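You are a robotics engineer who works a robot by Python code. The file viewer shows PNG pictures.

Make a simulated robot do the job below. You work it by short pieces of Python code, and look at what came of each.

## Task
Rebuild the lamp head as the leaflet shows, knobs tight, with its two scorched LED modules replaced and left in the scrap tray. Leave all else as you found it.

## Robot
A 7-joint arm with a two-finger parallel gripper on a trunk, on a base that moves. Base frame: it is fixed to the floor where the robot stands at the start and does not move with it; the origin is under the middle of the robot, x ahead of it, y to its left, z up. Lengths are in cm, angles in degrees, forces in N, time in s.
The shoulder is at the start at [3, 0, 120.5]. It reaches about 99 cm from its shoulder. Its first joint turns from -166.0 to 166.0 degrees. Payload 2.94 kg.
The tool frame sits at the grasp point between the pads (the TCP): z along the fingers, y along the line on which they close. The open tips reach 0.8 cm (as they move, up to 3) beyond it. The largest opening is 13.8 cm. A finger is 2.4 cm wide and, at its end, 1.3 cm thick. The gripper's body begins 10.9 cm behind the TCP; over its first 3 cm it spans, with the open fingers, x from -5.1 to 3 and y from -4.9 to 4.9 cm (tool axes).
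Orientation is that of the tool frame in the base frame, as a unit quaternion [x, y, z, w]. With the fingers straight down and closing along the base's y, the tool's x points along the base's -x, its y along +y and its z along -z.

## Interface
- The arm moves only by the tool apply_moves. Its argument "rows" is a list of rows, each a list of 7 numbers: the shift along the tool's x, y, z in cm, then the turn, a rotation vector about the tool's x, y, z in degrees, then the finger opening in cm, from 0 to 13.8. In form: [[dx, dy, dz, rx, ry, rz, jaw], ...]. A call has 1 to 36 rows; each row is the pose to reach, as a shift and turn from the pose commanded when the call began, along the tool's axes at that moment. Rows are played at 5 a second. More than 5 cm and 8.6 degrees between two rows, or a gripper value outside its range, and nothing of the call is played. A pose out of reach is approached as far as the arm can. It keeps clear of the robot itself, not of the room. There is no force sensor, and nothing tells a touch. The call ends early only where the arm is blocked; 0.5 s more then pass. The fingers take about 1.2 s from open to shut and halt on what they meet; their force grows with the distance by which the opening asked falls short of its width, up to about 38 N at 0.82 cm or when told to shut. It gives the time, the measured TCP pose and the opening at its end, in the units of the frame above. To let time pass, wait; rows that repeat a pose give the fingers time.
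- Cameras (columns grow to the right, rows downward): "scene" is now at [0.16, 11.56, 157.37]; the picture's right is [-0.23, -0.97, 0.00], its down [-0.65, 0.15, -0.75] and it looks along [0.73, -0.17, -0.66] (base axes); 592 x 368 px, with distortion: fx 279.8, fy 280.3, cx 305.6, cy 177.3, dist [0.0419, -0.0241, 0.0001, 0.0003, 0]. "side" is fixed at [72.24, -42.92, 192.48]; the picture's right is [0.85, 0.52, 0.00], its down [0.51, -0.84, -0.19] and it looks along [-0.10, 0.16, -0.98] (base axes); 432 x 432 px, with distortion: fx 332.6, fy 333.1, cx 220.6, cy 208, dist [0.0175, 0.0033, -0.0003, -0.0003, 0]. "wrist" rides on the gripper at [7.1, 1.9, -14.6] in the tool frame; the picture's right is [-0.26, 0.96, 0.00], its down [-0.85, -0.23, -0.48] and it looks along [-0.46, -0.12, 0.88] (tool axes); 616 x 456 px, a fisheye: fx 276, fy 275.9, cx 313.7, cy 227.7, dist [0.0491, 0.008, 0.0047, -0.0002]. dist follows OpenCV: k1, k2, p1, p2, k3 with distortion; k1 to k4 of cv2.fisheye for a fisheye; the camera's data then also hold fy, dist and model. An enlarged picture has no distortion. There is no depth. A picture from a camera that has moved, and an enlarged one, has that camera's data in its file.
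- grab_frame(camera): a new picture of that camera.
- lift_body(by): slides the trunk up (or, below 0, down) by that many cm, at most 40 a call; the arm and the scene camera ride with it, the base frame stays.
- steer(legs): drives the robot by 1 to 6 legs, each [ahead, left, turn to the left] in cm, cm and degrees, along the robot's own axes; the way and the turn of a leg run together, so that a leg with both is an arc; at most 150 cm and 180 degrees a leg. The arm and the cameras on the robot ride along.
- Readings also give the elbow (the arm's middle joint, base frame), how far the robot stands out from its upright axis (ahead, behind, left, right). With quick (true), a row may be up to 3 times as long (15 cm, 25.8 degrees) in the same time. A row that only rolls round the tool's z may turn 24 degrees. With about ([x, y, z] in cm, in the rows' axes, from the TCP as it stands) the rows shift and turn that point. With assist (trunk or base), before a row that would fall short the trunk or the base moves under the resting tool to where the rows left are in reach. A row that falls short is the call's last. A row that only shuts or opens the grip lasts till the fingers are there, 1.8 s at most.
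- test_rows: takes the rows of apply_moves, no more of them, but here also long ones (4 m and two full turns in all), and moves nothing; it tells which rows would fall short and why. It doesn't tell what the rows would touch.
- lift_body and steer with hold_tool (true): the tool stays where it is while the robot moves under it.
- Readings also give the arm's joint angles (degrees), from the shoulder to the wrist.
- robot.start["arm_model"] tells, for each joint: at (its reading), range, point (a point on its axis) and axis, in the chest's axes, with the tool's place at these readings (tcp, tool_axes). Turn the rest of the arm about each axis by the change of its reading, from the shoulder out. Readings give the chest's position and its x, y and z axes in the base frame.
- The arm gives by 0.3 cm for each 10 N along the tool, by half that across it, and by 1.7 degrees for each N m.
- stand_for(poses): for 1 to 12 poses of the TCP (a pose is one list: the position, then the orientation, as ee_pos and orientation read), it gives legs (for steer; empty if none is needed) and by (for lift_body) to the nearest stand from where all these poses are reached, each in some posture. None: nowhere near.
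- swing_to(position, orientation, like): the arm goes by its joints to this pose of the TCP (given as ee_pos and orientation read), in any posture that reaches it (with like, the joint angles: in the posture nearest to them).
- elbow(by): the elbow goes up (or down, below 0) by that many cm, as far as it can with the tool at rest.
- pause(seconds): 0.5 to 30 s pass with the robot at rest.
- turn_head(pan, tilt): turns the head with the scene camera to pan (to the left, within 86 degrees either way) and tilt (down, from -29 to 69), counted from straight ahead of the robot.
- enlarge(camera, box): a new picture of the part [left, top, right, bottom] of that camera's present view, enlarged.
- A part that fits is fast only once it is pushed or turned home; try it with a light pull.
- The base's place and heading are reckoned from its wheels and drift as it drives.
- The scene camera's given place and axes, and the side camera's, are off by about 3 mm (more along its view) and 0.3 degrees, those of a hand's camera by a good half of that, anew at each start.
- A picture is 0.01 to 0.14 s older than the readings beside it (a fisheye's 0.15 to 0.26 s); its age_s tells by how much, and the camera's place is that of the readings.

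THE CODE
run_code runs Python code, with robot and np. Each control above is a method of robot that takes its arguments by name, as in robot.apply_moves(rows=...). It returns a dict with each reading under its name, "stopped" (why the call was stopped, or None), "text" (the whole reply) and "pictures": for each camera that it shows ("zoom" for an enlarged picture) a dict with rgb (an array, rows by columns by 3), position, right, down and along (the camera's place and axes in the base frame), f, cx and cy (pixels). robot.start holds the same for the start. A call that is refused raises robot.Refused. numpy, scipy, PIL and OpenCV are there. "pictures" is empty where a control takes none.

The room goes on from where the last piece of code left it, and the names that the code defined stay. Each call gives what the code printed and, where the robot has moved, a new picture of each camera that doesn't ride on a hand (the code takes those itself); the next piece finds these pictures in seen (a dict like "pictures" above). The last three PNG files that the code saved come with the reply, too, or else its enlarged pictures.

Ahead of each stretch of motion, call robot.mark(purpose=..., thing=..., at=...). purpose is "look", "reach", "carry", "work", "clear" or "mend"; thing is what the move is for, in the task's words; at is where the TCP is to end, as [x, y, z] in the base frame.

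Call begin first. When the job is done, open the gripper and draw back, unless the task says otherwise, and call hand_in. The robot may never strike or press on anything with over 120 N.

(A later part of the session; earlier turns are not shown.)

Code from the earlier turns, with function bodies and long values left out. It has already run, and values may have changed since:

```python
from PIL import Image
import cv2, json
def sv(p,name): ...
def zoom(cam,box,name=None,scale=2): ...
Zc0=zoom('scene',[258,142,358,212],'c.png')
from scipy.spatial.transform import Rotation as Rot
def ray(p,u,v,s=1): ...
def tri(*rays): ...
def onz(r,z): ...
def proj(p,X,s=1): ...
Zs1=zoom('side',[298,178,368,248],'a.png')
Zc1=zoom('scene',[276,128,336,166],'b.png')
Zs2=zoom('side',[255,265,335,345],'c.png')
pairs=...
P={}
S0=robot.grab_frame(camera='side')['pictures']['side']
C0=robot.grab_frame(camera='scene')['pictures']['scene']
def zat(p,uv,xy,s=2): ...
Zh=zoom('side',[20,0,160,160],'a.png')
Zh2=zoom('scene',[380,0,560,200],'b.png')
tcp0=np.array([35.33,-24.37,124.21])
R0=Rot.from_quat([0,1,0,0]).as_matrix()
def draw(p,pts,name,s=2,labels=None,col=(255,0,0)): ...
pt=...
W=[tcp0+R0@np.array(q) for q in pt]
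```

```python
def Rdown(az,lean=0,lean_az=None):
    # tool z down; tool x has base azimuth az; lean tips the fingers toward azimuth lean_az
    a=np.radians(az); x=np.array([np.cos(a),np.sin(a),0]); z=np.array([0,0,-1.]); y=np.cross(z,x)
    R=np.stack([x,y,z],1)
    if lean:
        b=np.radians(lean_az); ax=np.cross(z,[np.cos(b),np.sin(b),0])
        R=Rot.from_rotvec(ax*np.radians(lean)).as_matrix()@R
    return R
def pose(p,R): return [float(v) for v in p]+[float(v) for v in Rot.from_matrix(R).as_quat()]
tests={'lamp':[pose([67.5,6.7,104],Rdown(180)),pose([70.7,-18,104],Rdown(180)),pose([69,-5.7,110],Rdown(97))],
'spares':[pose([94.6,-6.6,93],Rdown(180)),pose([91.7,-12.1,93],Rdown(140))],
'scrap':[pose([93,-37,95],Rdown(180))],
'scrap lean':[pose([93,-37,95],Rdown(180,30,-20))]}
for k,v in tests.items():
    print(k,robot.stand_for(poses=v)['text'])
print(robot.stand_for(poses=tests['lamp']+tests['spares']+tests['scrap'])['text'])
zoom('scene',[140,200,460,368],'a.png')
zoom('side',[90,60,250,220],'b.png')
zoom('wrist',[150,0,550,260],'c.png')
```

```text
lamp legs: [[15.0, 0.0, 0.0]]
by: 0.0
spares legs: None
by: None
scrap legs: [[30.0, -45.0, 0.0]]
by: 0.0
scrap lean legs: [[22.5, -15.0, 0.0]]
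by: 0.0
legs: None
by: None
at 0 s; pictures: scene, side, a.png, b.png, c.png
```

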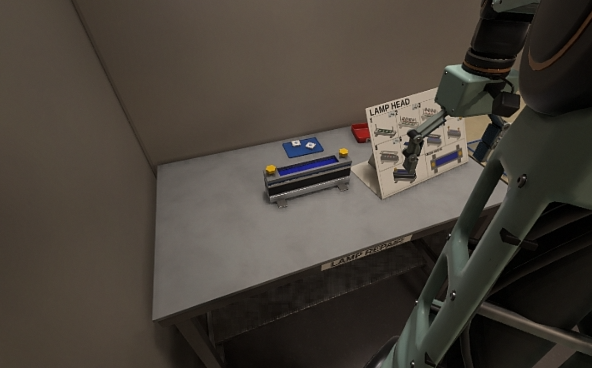

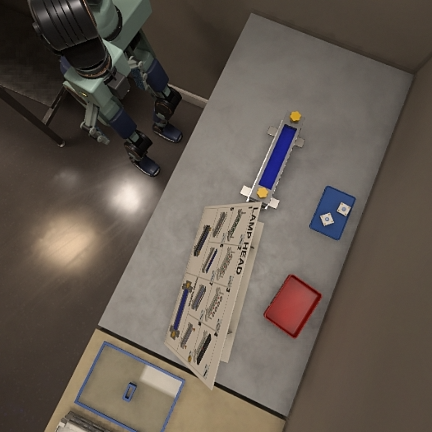

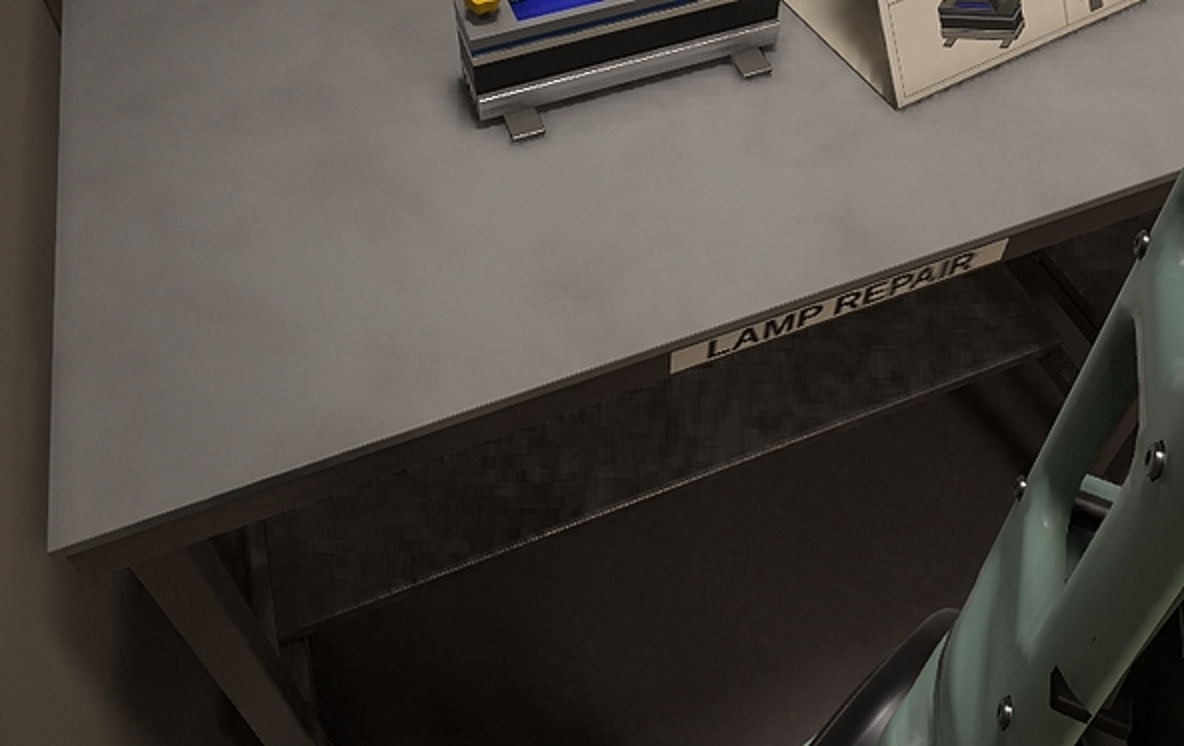

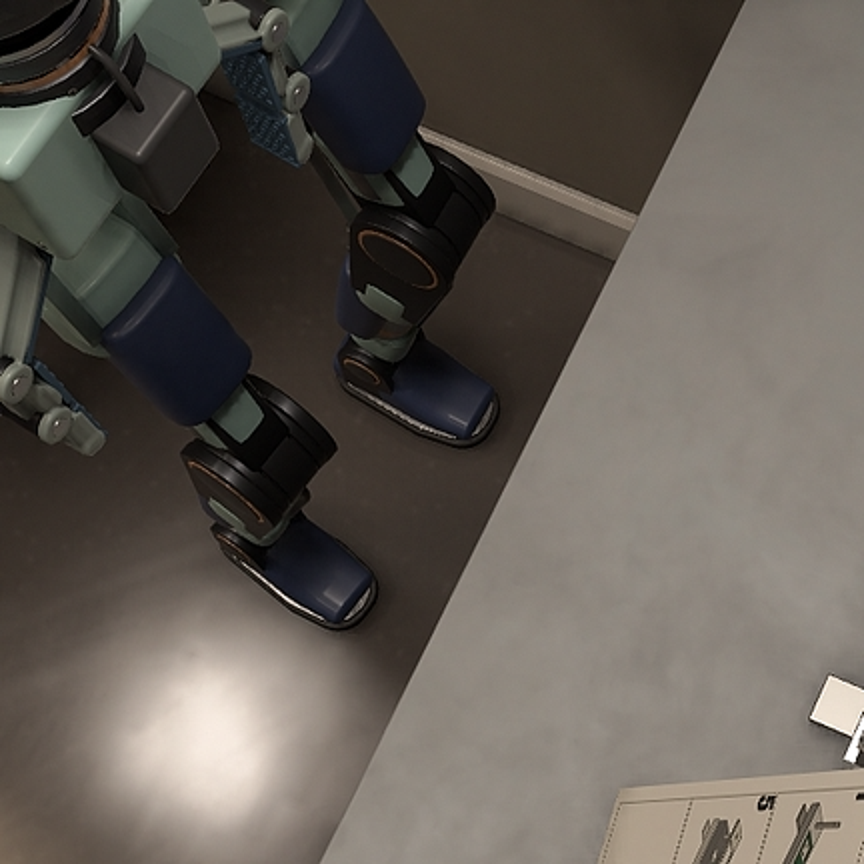

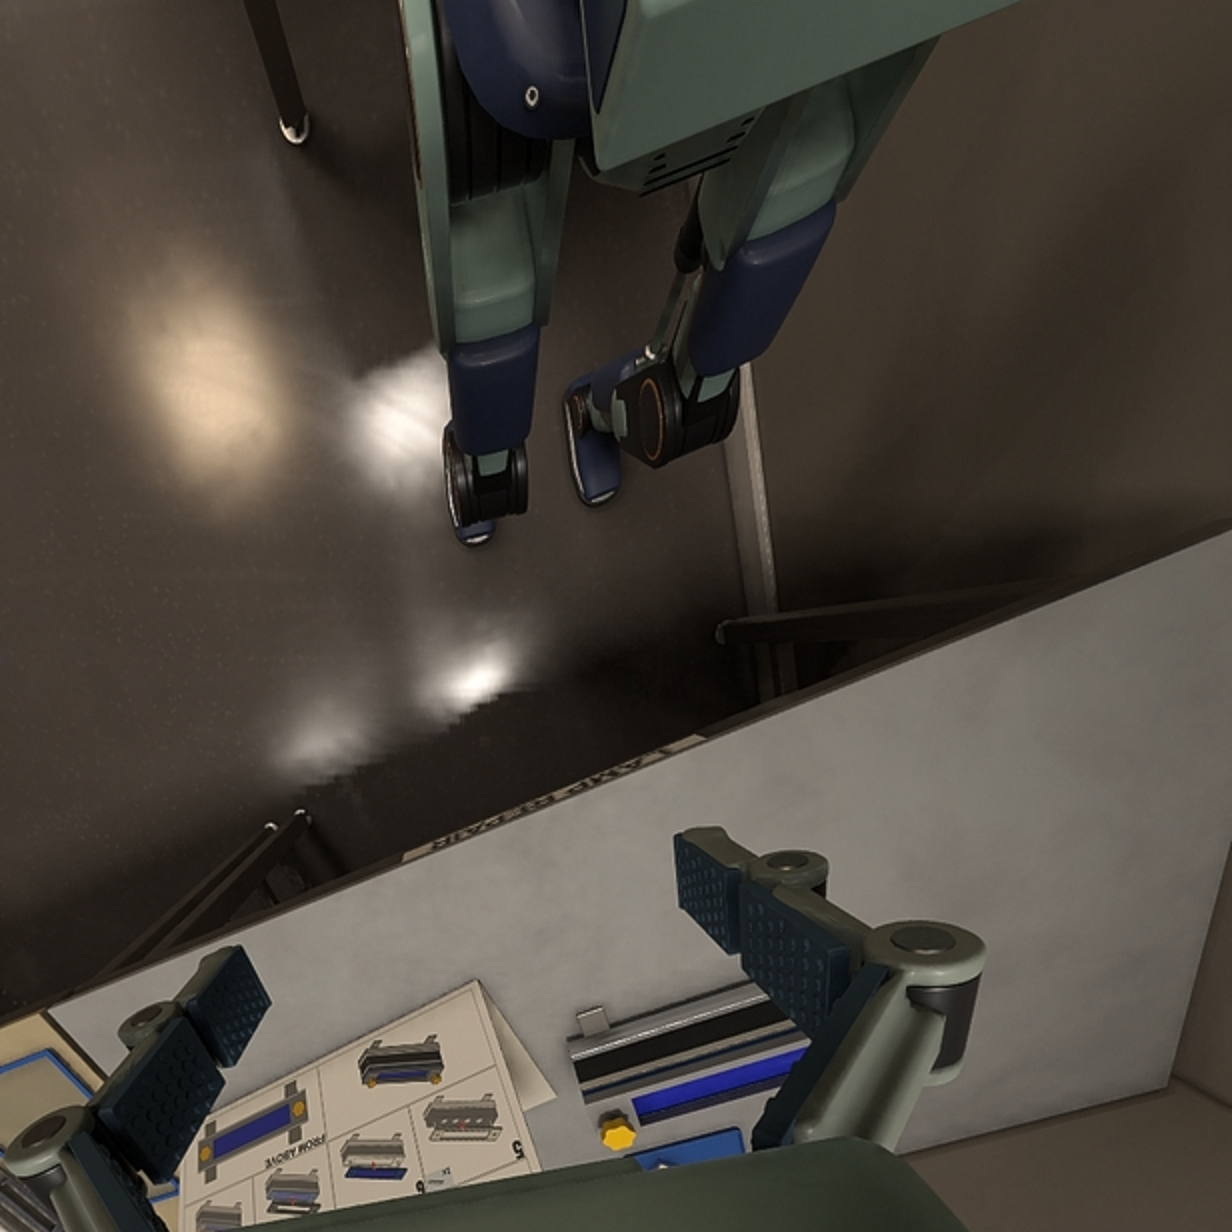

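```python
def row_to(p,R,jaw,p0,R0):
    d=R0.T@(np.array(p,float)-p0); rv=Rot.from_matrix(R0.T@R).as_rotvec(degrees=True)
    return [float(v) for v in d]+[float(v) for v in rv]+[float(jaw)]
for x in [62,66,68,70,72,74]:
    r=robot.test_rows(rows=[row_to([x,0,93],Rdown(180),6,tcp0,R0)])
    print(x,r['text'])
for ln in (5,10,15,20):
    print(ln,robot.stand_for(poses=[pose([94.6,-6.6,93],Rdown(180,ln,0))])['text'])
for y in (0,-10,-20,-30,-40):
  print(y,[ (x,robot.stand_for(poses=[pose([x,y,93],Rdown(180))])['legs']) for x in (84,87,90,93,96)])
```

```text
62 every row is in reach
66 every row is in reach
68 every row is in reach
70 every row is in reach
72 every row is in reach
74 every row is in reach
5 legs: [[22.5, -7.5, 0.0]]
by: 0.0
10 legs: [[22.5, -7.5, 0.0]]
by: 0.0
15 legs: [[22.5, -7.5, 0.0]]
by: 0.0
20 legs: [[22.5, -7.5, 0.0]]
by: 0.0
0 [(84, [[22.5, 0.0, 0.0]]), (87, [[22.5, 0.0, 0.0]]), (90, [[22.5, 0.0, 0.0]]), (93, [[22.5, 0.0, 0.0]]), (96, None)]
-10 [(84, [[22.5, -7.5, 0.0]]), (87, [[22.5, -7.5, 0.0]]), (90, [[22.5, -7.5, 0.0]]), (93, [[22.5, -7.5, 0.0]]), (96, None)]
-20 [(84, [[22.5, -15.0, 0.0]]), (87, [[22.5, -15.0, 0.0]]), (90, [[22.5, -15.0, 0.0]]), (93, [[22.5, -15.0, 0.0]]), (96, [[30.0, -45.0, 0.0], [0.0, 0.0, 15.0]])]
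-30 [(84, [[22.5, -22.5, 0.0]]), (87, [[30.0, -45.0, 0.0]]), (90, [[30.0, -45.0, 0.0]]), (93, [[30.0, -45.0, 0.0]]), (96, [[30.0, -45.0, 0.0]])]
-40 [(84, [[30.0, -45.0, 0.0]]), (87, [[30.0, -45.0, 0.0]]), (90, [[30.0, -45.0, 0.0]]), (93, [[30.0, -45.0, 0.0]]), (96, [[30.0, -45.0, 0.0]])]
at 0 s; pictures: scene, side
```

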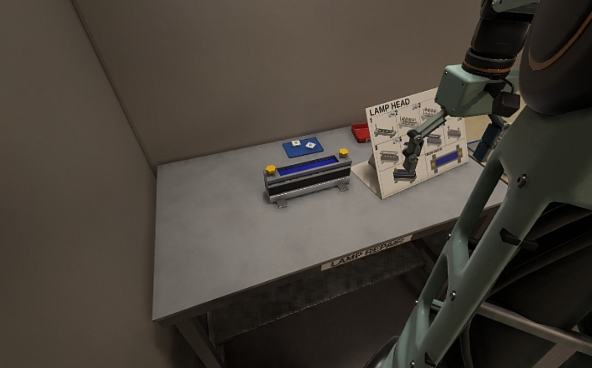

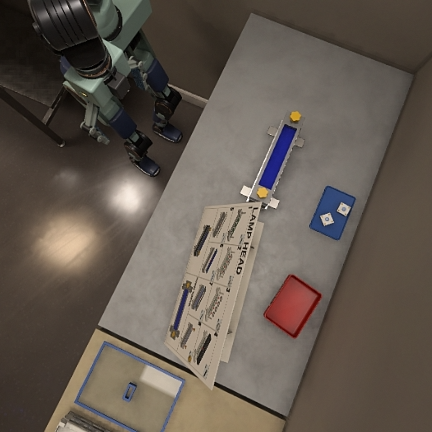

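```python
robot.mark(purpose='reach',thing='lamp head',at=[59.3,-35.4,124.2])
r=robot.steer(legs=[[24,-11,0]]); print(r['text']); last=r
```

```text
clock: 2.1
ee_pos: [58.84, -34.82, 124.02]
orientation: [-0.001, 1.0, 0.0, 0.0]
width: 13.81
joint angles: [62.0, 3.8, 26.3, 100.0, -1.7, 76.5, -35.4]
elbow: [30.46, -14.66, 156.5]
trunk travel left (down, up): [-42.5, 2.9]
robot x, y, heading: [23.48, -10.42, -0.4]
stands out: [40.4, 28.3, 28.3, 33.7]
chest position: [23.45, -10.56, 120.42]
chest axes: [[1.0, 0.0025, -0.0003], [-0.0025, 1.0, 0.0001], [0.0003, -0.0001, 1.0]]
head pan, tilt: [-13.4, 41.6]
at 2 s; pictures: scene, side
```

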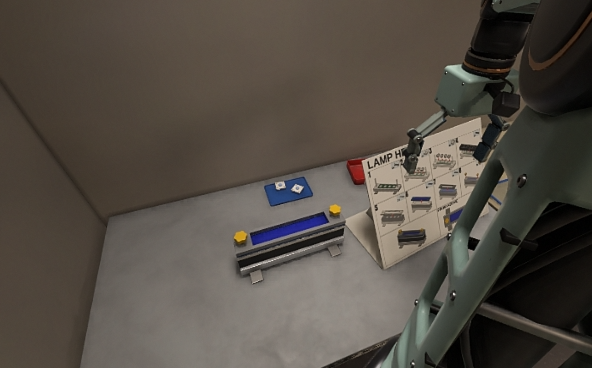

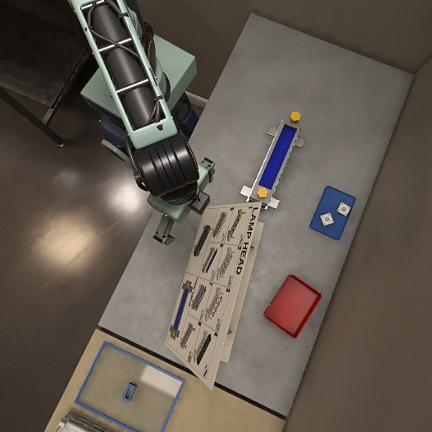

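```python
print({k:v for k,v in seen['side'].items() if k!='rgb'})
print({k:v for k,v in seen['scene'].items() if k!='rgb'})
Zc3=zoom('scene',[226,196,354,288],'a.png')
w=robot.grab_frame(camera='wrist')['pictures']['wrist']; W1=w
Image.fromarray(w['rgb']).resize((1232,912),Image.BICUBIC).save('b.png')
Zs3=zoom('side',[135,130,235,260],'c.png')
```

```text
{'position': array([ 72.24, -42.92, 192.48]), 'right': array([0.85, 0.52, 0.  ]), 'down': array([ 0.51, -0.84, -0.19]), 'along': array([-0.1 ,  0.16, -0.98]), 'f': 332.6, 'cx': 220.6, 'cy': 208.0, 'fy': 333.1, 'dist': array([ 0.02,  0.  , -0.  , -0.  ,  0.  ]), 'model': 'radial', 'age_s': 0.101}
{'position': array([ 23.69,   0.98, 157.37]), 'right': array([-0.23, -0.97, -0.  ]), 'down': array([-0.65,  0.15, -0.75]), 'along': array([ 0.73, -0.17, -0.66]), 'f': 279.8, 'cx': 305.6, 'cy': 177.3, 'fy': 280.3, 'dist': array([ 0.04, -0.02,  0.  ,  0.  ,  0.  ]), 'model': 'radial', 'age_s': 0.094}
at 2 s; pictures: a.png, b.png, c.png
```

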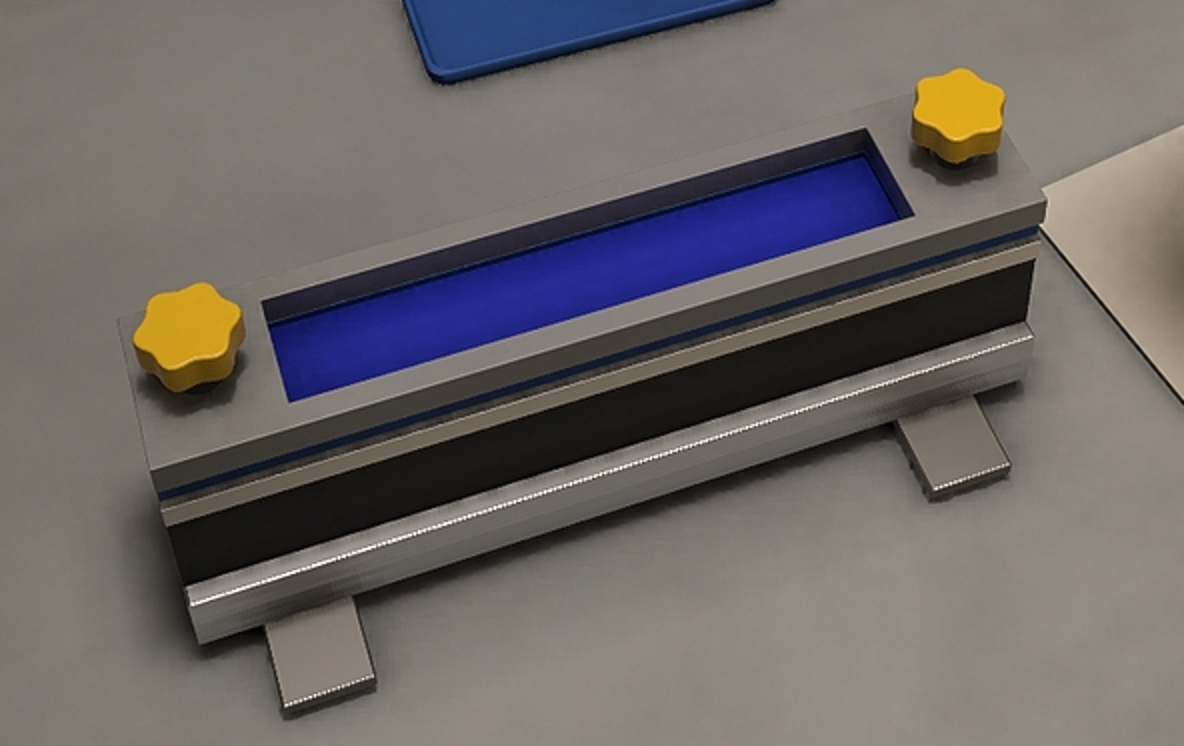

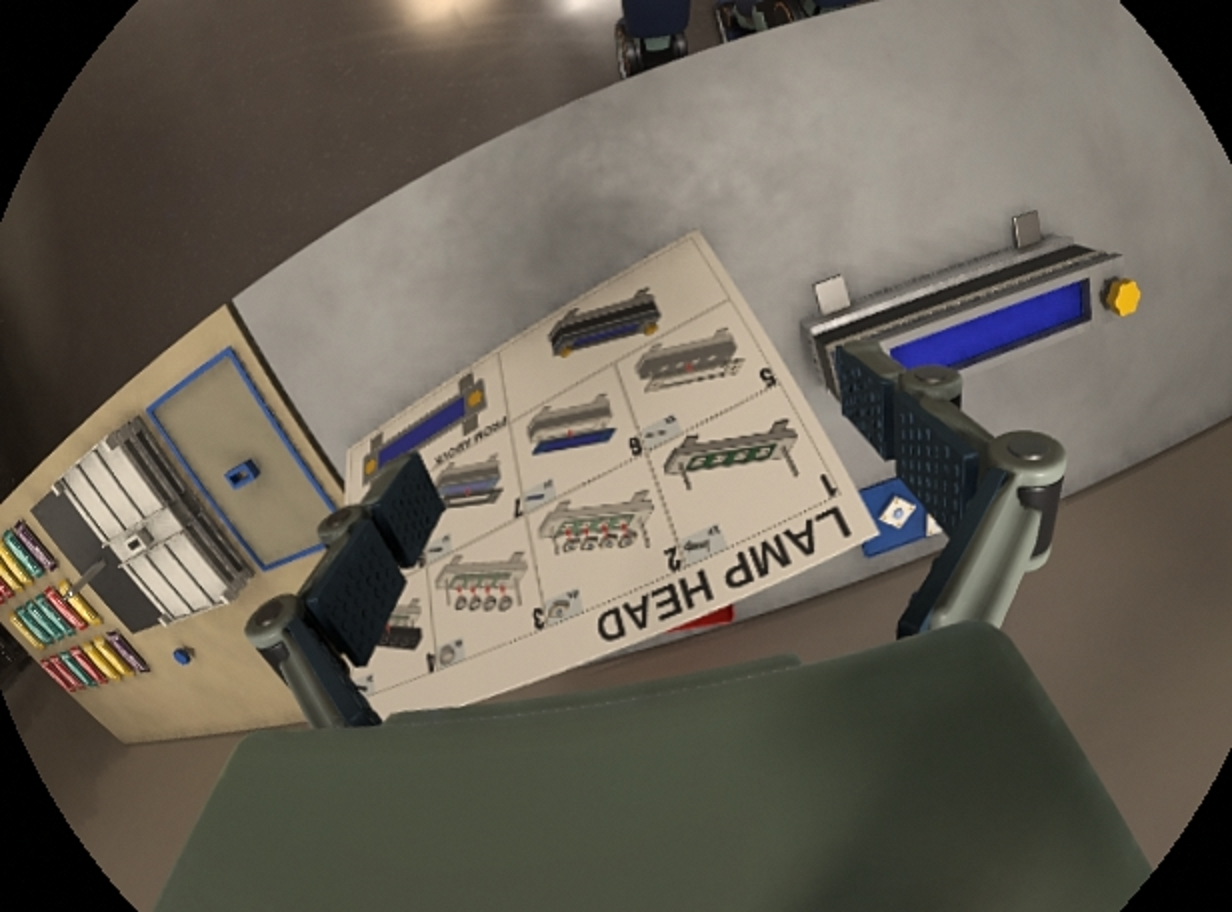

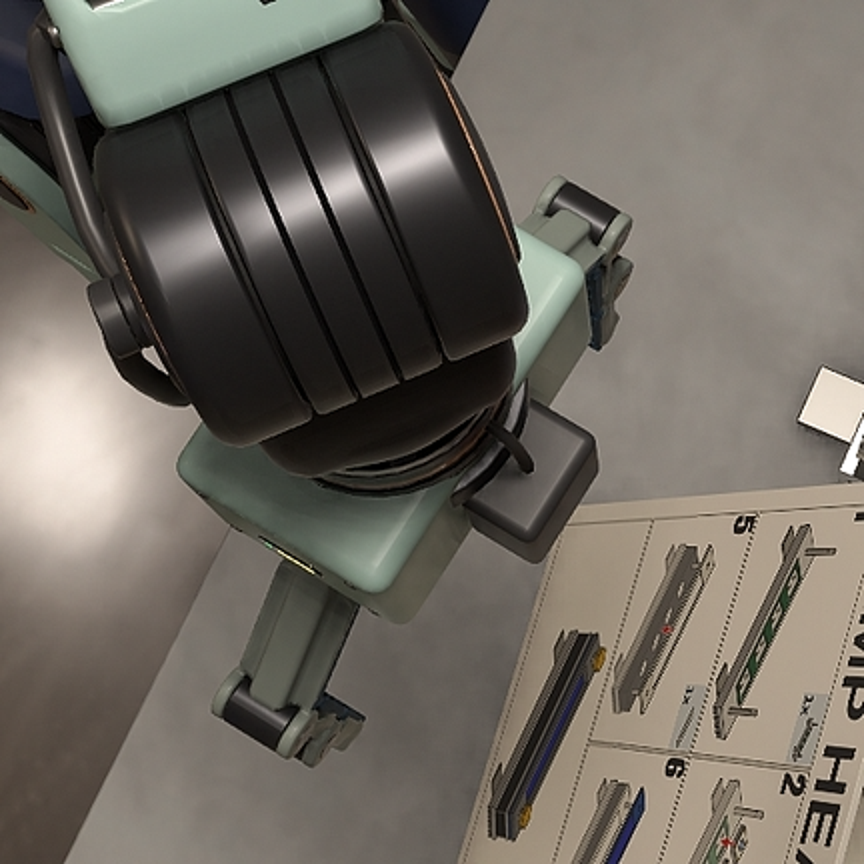

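```python
pts={'knobL':((189,322),102.15),'knobR':((959,100),102.15),'win near L':((289,402),99.7),'win far L':((260,301),99.7),'win near R':((915,216),99.7),'win far R':((865,128),99.7),
'top near L':((150,471),99.7),'top far L':((117,319),99.7),'top near R':((1047,200),99.7),'foot nL a':((285,707),90.35),'foot nL b':((375,677),90.35),'foot nR a':((934,489),90.35),'foot nR b':((1011,464),90.35)}
for k,(uv,z) in pts.items(): print(k,onz(ray(Zc3,*uv,2),z))
for n,b in (('a.png',[320,195,420,285]),('b.png',[255,235,345,315]),('c.png',[205,265,300,345])):
    p=zoom('wrist',b); Image.fromarray(p['rgb']).rotate(165,expand=True,resample=Image.BICUBIC).resize((1100,1100),Image.LANCZOS).save(n)
```

```text
knobL [ 67.32   6.77 102.15]
knobR [ 70.5  -17.97 102.15]
win near L [65.62  4.3  99.7 ]
win far L [69.56  4.84 99.7 ]
win near R [ 68.13 -15.92  99.7 ]
win far R [ 72.1  -15.38  99.7 ]
top near L [64.16  8.45 99.7 ]
top far L [69.88  9.18 99.7 ]
top near R [ 67.79 -20.26  99.7 ]
foot nL a [61.2   5.99 90.35]
foot nL b [61.56  3.16 90.35]
foot nR a [ 64.01 -15.88  90.35]
foot nR b [ 64.34 -18.71  90.35]
at 2 s; pictures: a.png, b.png, c.png
```

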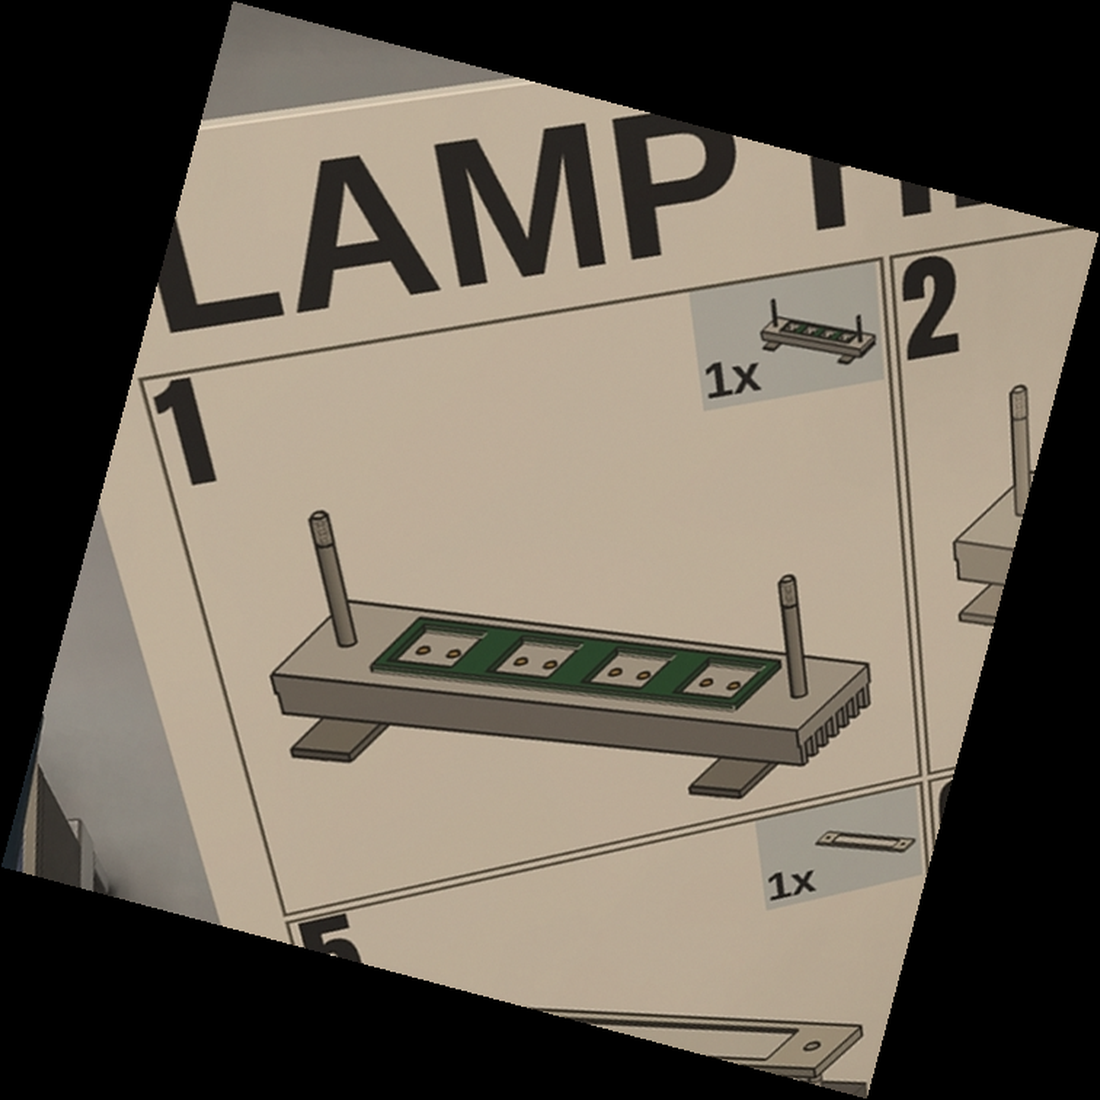

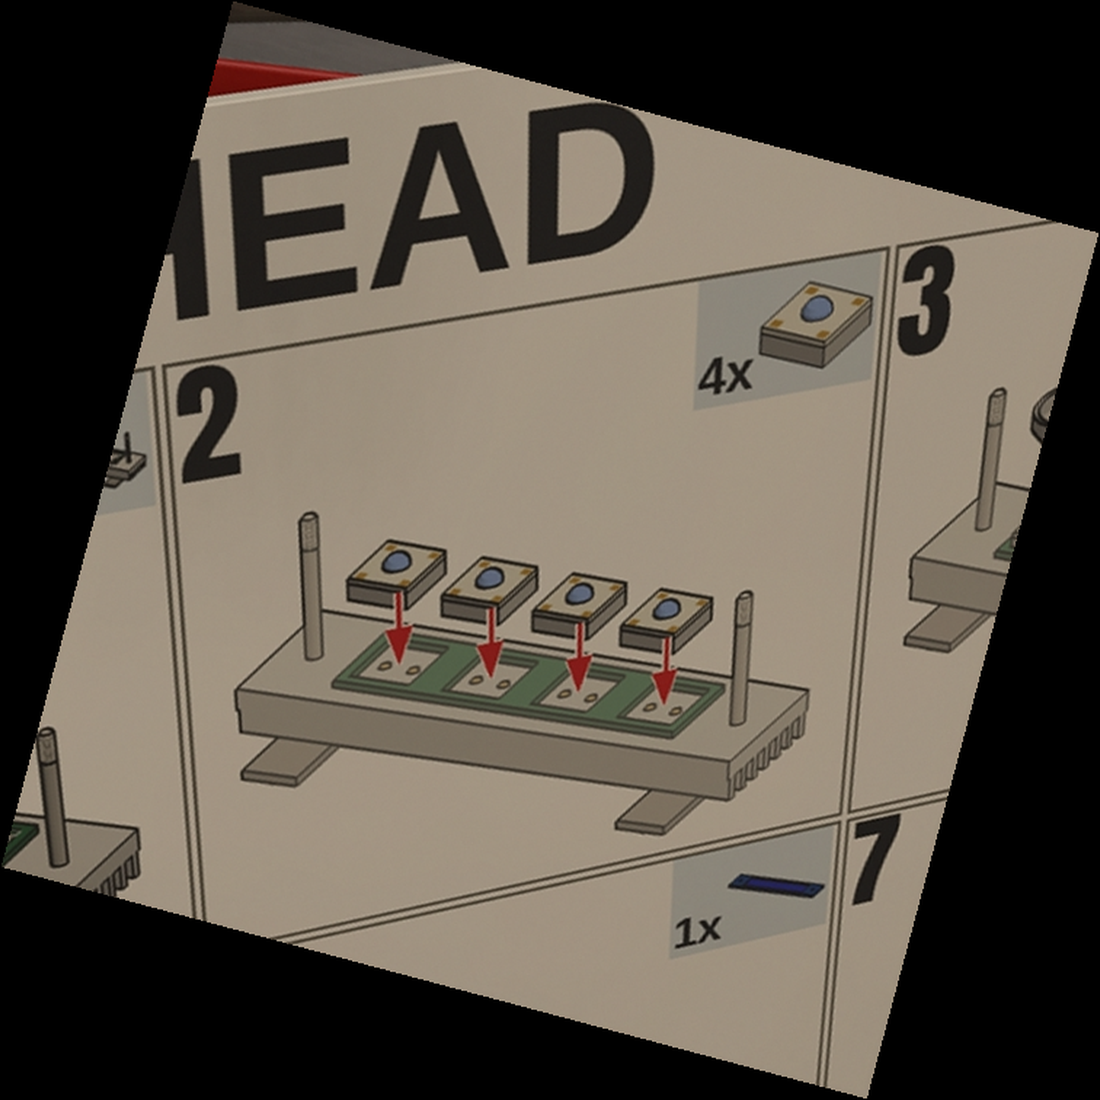

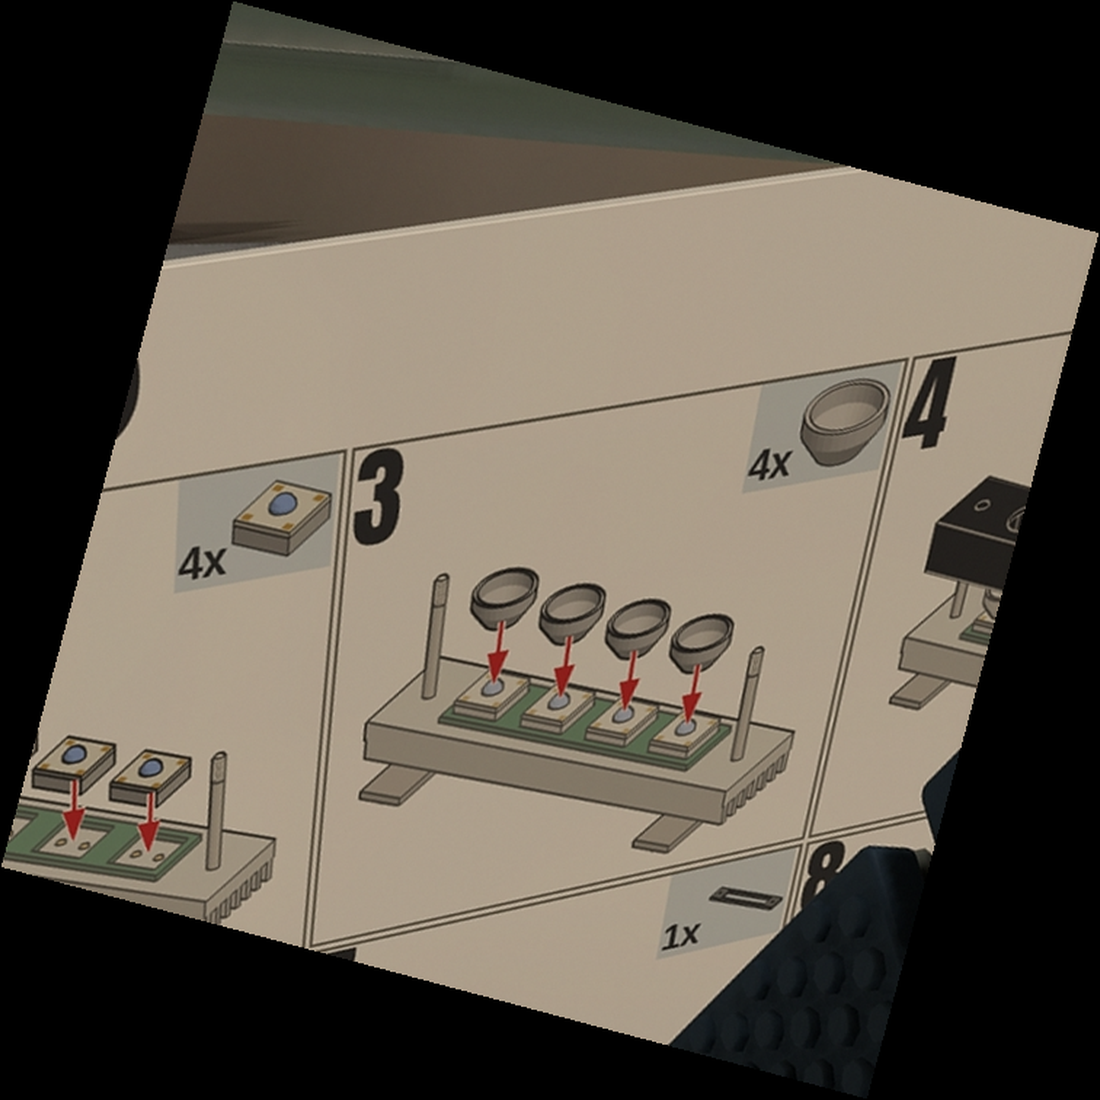

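```python
def ortho(p,cx,cy,z,half=3,res=0.02,ang=0,halfv=None):
    # top view of plane z; picture up = +u (azimuth ang), left = +v
    if halfv is None: halfv=half
    nu=int(2*half/res); nv=int(2*halfv/res)
    uu=half-(np.arange(nu)+.5)*res; vv=halfv-(np.arange(nv)+.5)*res
    U,V=np.meshgrid(uu,vv,indexing='ij'); a=np.radians(ang)
    X=np.stack([cx+U*np.cos(a)-V*np.sin(a),cy+U*np.sin(a)+V*np.cos(a),np.full_like(U,z)],-1).reshape(-1,3)
    uv=proj(p,X).reshape(nu,nv,2).astype(np.float32)
    return cv2.remap(p['rgb'],uv[...,0],uv[...,1],cv2.INTER_CUBIC),U,V
def zoom_at(cam,X,rad,name=None,scale=2):
    p=robot.grab_frame(camera=cam)['pictures'][cam]
    X=np.array(X,float); d=X-p['position']; d/=np.linalg.norm(d)
    e1=np.cross(d,p['down']); e1/=np.linalg.norm(e1); e2=np.cross(d,e1)
    uv=proj(p,np.array([X+rad*e1,X-rad*e1,X+rad*e2,X-rad*e2]))
    H,Wd=p['rgb'].shape[:2]
    box=[max(0,np.floor(uv[:,0].min())),max(0,np.floor(uv[:,1].min())),min(Wd,np.ceil(uv[:,0].max())),min(H,np.ceil(uv[:,1].max()))]
    return zoom(cam,box,name,scale)
def star(p,c,z,show=None):
    im,U,V=ortho(p,c[0],c[1],z,2.5,0.01)
    f=cv2.GaussianBlur(im,(0,0),2).astype(float)
    ref=np.median(f[220:280,220:280].reshape(-1,3),0)
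    m=(np.abs(f-ref).sum(2)<45).astype(np.uint8)
    n,lab=cv2.connectedComponents(m); m=lab==lab[250,250]
    from scipy.ndimage import binary_fill_holes
    m=binary_fill_holes(m)
    cu,cv_=U[m].mean(),V[m].mean(); zc=(U[m]-cu)+1j*(V[m]-cv_)
    ph=np.degrees(np.angle((zc**6).sum()))/6
    if show:
        o=im.copy(); o[cv2.Canny(m.astype(np.uint8)*255,50,100)>0]=(255,0,0); Image.fromarray(o).save(show)
    return np.array([c[0]+cu,c[1]+cv_]),ph,np.abs(zc).max()
zsL=zoom_at('side',[67.4,6.7,102],5); zsR=zoom_at('side',[70.6,-18,102],5)
zcL=zoom_at('scene',[67.4,6.7,102],5); zcR=zoom_at('scene',[70.6,-18,102],5)
print(star(zsL,[67.4,6.7],102.15,'a.png'),star(zcL,[67.4,6.7],102.15,'b.png'))
print(star(zsR,[70.6,-18],102.15),star(zcR,[70.6,-18],102.15))

class S: pass
st=S()
def meas(r): return np.array(r['ee_pos'],float),Rot.from_quat(r['orientation']).as_matrix()
st.p,st.R=meas(last); st.jaw=13.8; st.last=last
def azof(R): return np.degrees(np.arctan2(R[1,0],R[0,0]))%360
def plan(wps,p0=None,R0=None,j0=None,vmax=4.0,wmax=7.5,blend=3.0,ease=True):
    # wps: list of (p,R,jaw[,vmax]); corners are rounded, ends are eased
    p0=st.p if p0 is None else p0; R0=st.R if R0 is None else R0; j0=st.jaw if j0 is None else j0
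    P=[np.array(p0,float)];Rs=[R0];J=[j0];V=[]
    for w in wps:
        P.append(np.array(w[0],float)); Rs.append(Rs[-1] if w[1] is None else w[1]); J.append(J[-1] if w[2] is None else w[2]); V.append(w[3] if len(w)>3 else vmax)
    D=[];T=[];RV=[]
    for i in range(len(wps)):
        d=np.linalg.norm(P[i+1]-P[i]); rv=Rot.from_matrix(Rs[i].T@Rs[i+1]).as_rotvec()
        D.append(d);RV.append(rv);T.append(max(d/V[i],np.degrees(np.linalg.norm(rv))/wmax,1e-3))
    ct=np.concatenate([[0],np.cumsum(T)])
    def lin(t):
        i=min(max(np.searchsorted(ct,t,side='right')-1,0),len(T)-1); s=(t-ct[i])/T[i]
        return i,s,P[i]+(P[i+1]-P[i])*s
    def at(t):
        i,s,p=lin(t)
        for k in range(1,len(T)):
            if D[k-1]<1e-6 or D[k]<1e-6: continue
            b=min(blend,D[k-1]*.45,D[k]*.45); ta=ct[k]-T[k-1]*b/D[k-1]; tb=ct[k]+T[k]*b/D[k]
            if ta<t<tb:
                q=0.5*(t-ta)/(ct[k]-ta) if t<ct[k] else 0.5+0.5*(t-ct[k])/(tb-ct[k])
                p=(1-q)**2*lin(ta)[2]+2*q*(1-q)*P[k]+q*q*lin(tb)[2]
        return p,Rs[i]@Rot.from_rotvec(RV[i]*s).as_matrix(),J[i]+(J[i+1]-J[i])*s
    tot=ct[-1]
    if ease and tot>1.5:
        n=int(np.ceil(tot+1.0)); w=np.ones(n); w[0]=0.55; w[-1]=0.45
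    else:
        n=max(1,int(np.ceil(tot-1e-6))); w=np.ones(n)
    ts=np.cumsum(w)/w.sum()*tot
    return [at(t) for t in ts]
def play(path,test=False,quiet=False,**kw):
    out=None
    for k in range(0,len(path),36):
        ch=path[k:k+36]
        rows=[row_to(p,R,j,st.p,st.R) for p,R,j in ch]
        if test:
            print(robot.test_rows(rows=rows)['text']); return
        out=robot.apply_moves(rows=rows,**kw); st.last=out
        st.p,st.R,st.jaw=ch[-1][0].copy(),ch[-1][1].copy(),ch[-1][2]
        if out['stopped']:
            print('STOPPED',out['text']); st.p,st.R=meas(out); raise RuntimeError('stopped')
    if not quiet: rep(out)
    return out
def rep(out):
    p,R=meas(out)
    print('t',out['clock'],'tcp',p,'err',p-st.p,'az %.1f'%azof(R),'roterr',Rot.from_matrix(R@st.R.T).as_rotvec(degrees=True),'w',out['width'],'q',out['joint angles'],'chest',out['chest position'])
def go(*wps,test=False,quiet=False,**kw): return play(plan(wps,**kw),test=test,quiet=quiet)
def grip(j,quiet=False): return play([(st.p,st.R,j)],quiet=quiet)
print(last['orientation'],last['ee_pos'])
```

```text
(array([67.56,  6.84]), np.float64(-22.622739315276984), np.float64(1.5626344924764173)) (array([67.22,  6.84]), np.float64(-22.793953853276573), np.float64(1.5598694408304408))
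(array([ 70.76, -17.99]), np.float64(-22.626911836375868), np.float64(1.529094123829209)) (array([ 70.33, -17.93]), np.float64(-22.739584588026123), np.float64(1.5594886440456097))
[-0.001, 1.0, 0.0, 0.0] [58.84, -34.82, 124.02]
at 2 s; pictures: a.png, b.png
```

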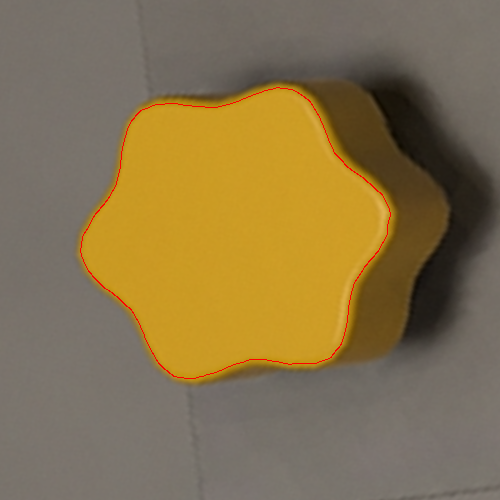

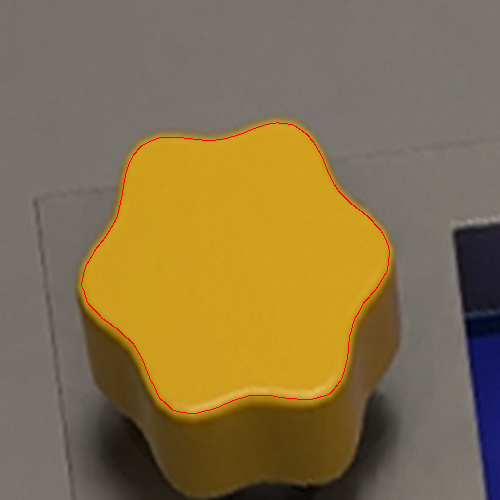

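```python
KL=np.array([67.35,6.8]); KR=np.array([70.55,-17.97])
wp=[([63,-12,121],Rdown(105),8),([KL[0],KL[1],108.5],Rdown(37.4),5.0)]
go(*wp,test=True)
robot.mark(purpose='reach',thing='left knob',at=[KL[0],KL[1],108.5])
go(*wp,blend=8,wmax=8.2)
def wpic(name=None,s=2):
    w=robot.grab_frame(camera='wrist')['pictures']['wrist']
    if name: Image.fromarray(w['rgb']).resize((616*s,456*s),Image.BICUBIC).save(name)
    return w
W2=wpic('a.png')
Zc4=zoom_at('scene',[67.35,6.8,108],12,'b.png')
Zs4=zoom_at('side',[67.35,6.8,110],14,'c.png')
```

```text
every row is in reach
t 6.7 tcp [ 67.29   6.63 108.66] err [-0.06 -0.17  0.16] az 37.3 roterr [-0.07  0.22 -0.1 ] w 5.04 q [-5.2, 18.6, 20.9, 108.6, -8.1, 54.4, 172.9] chest [23.48, -10.56, 120.42]
at 7 s; pictures: scene, side, a.png, b.png, c.png
```

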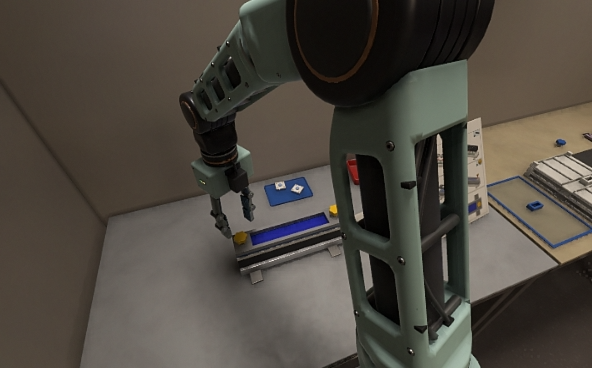

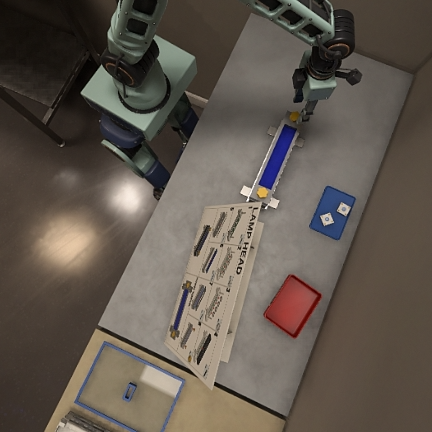

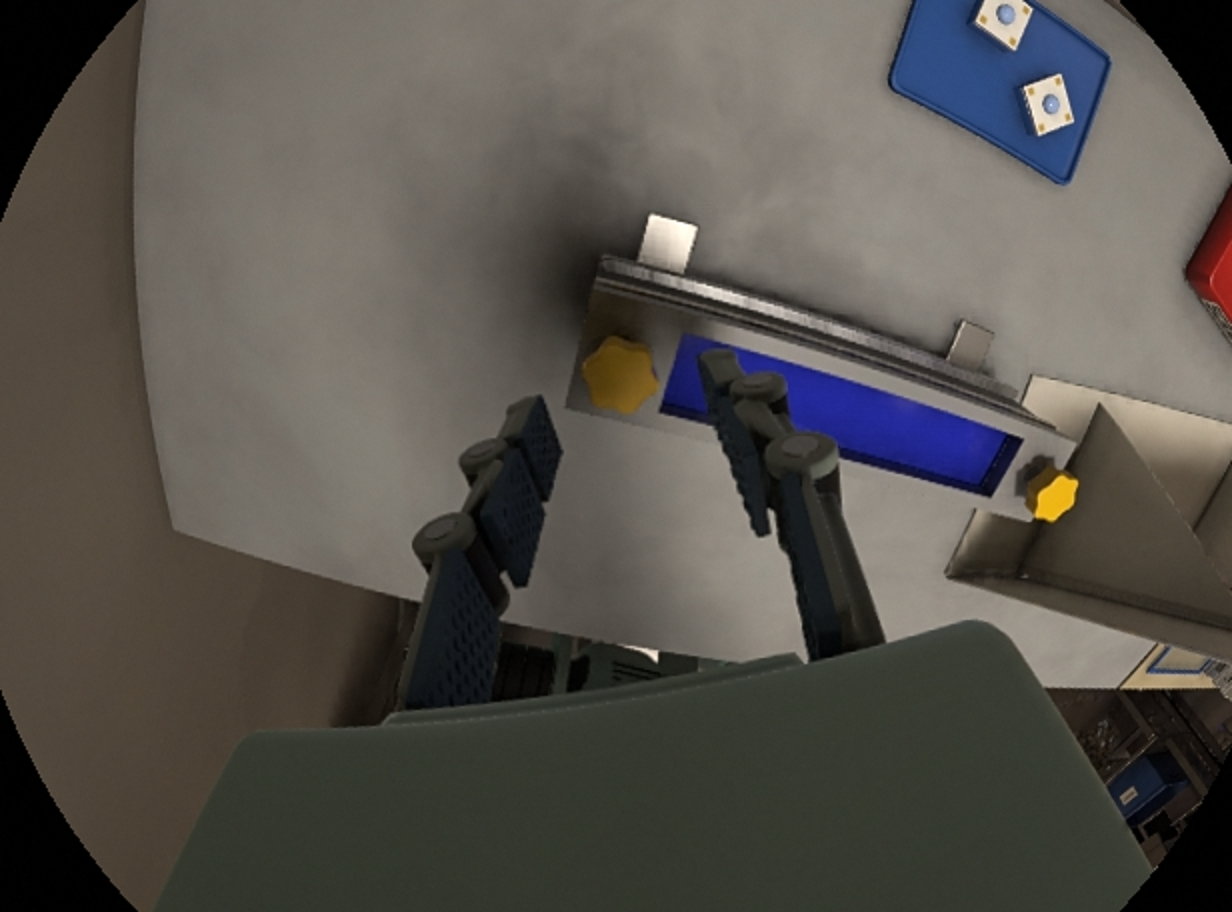

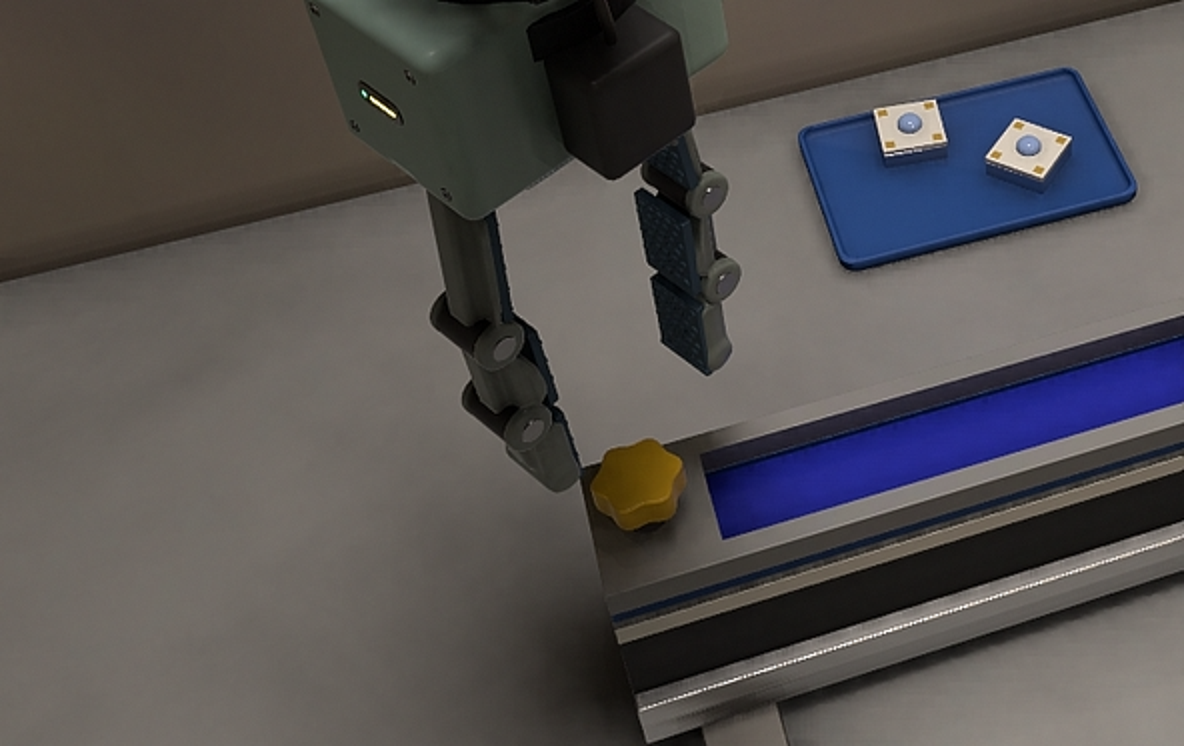

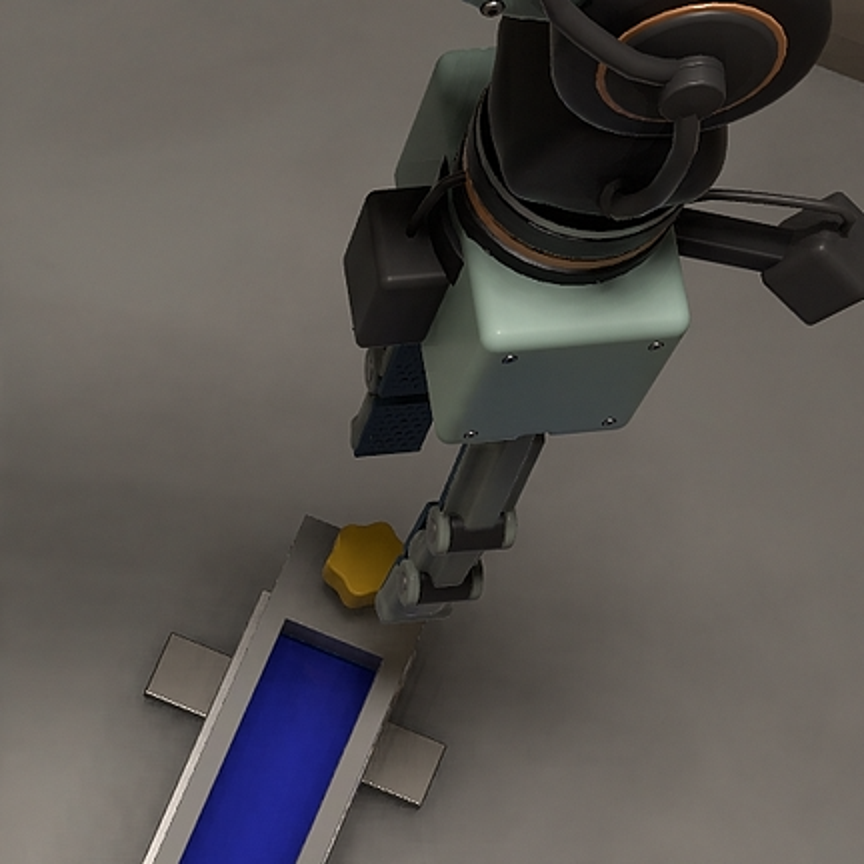

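```python
p2,R2=meas(st.last)
Fw=zoom_at('wrist',p2+R2@[0,0,2.5],5.0,'a.png')
Fc=zoom_at('scene',p2+R2@[0,0,2.5],5.5,'b.png')
Fs=zoom_at('side',p2+R2@[0,0,2.5],5.5,'c.png')
```

```text
at 7 s; pictures: a.png, b.png, c.png
```

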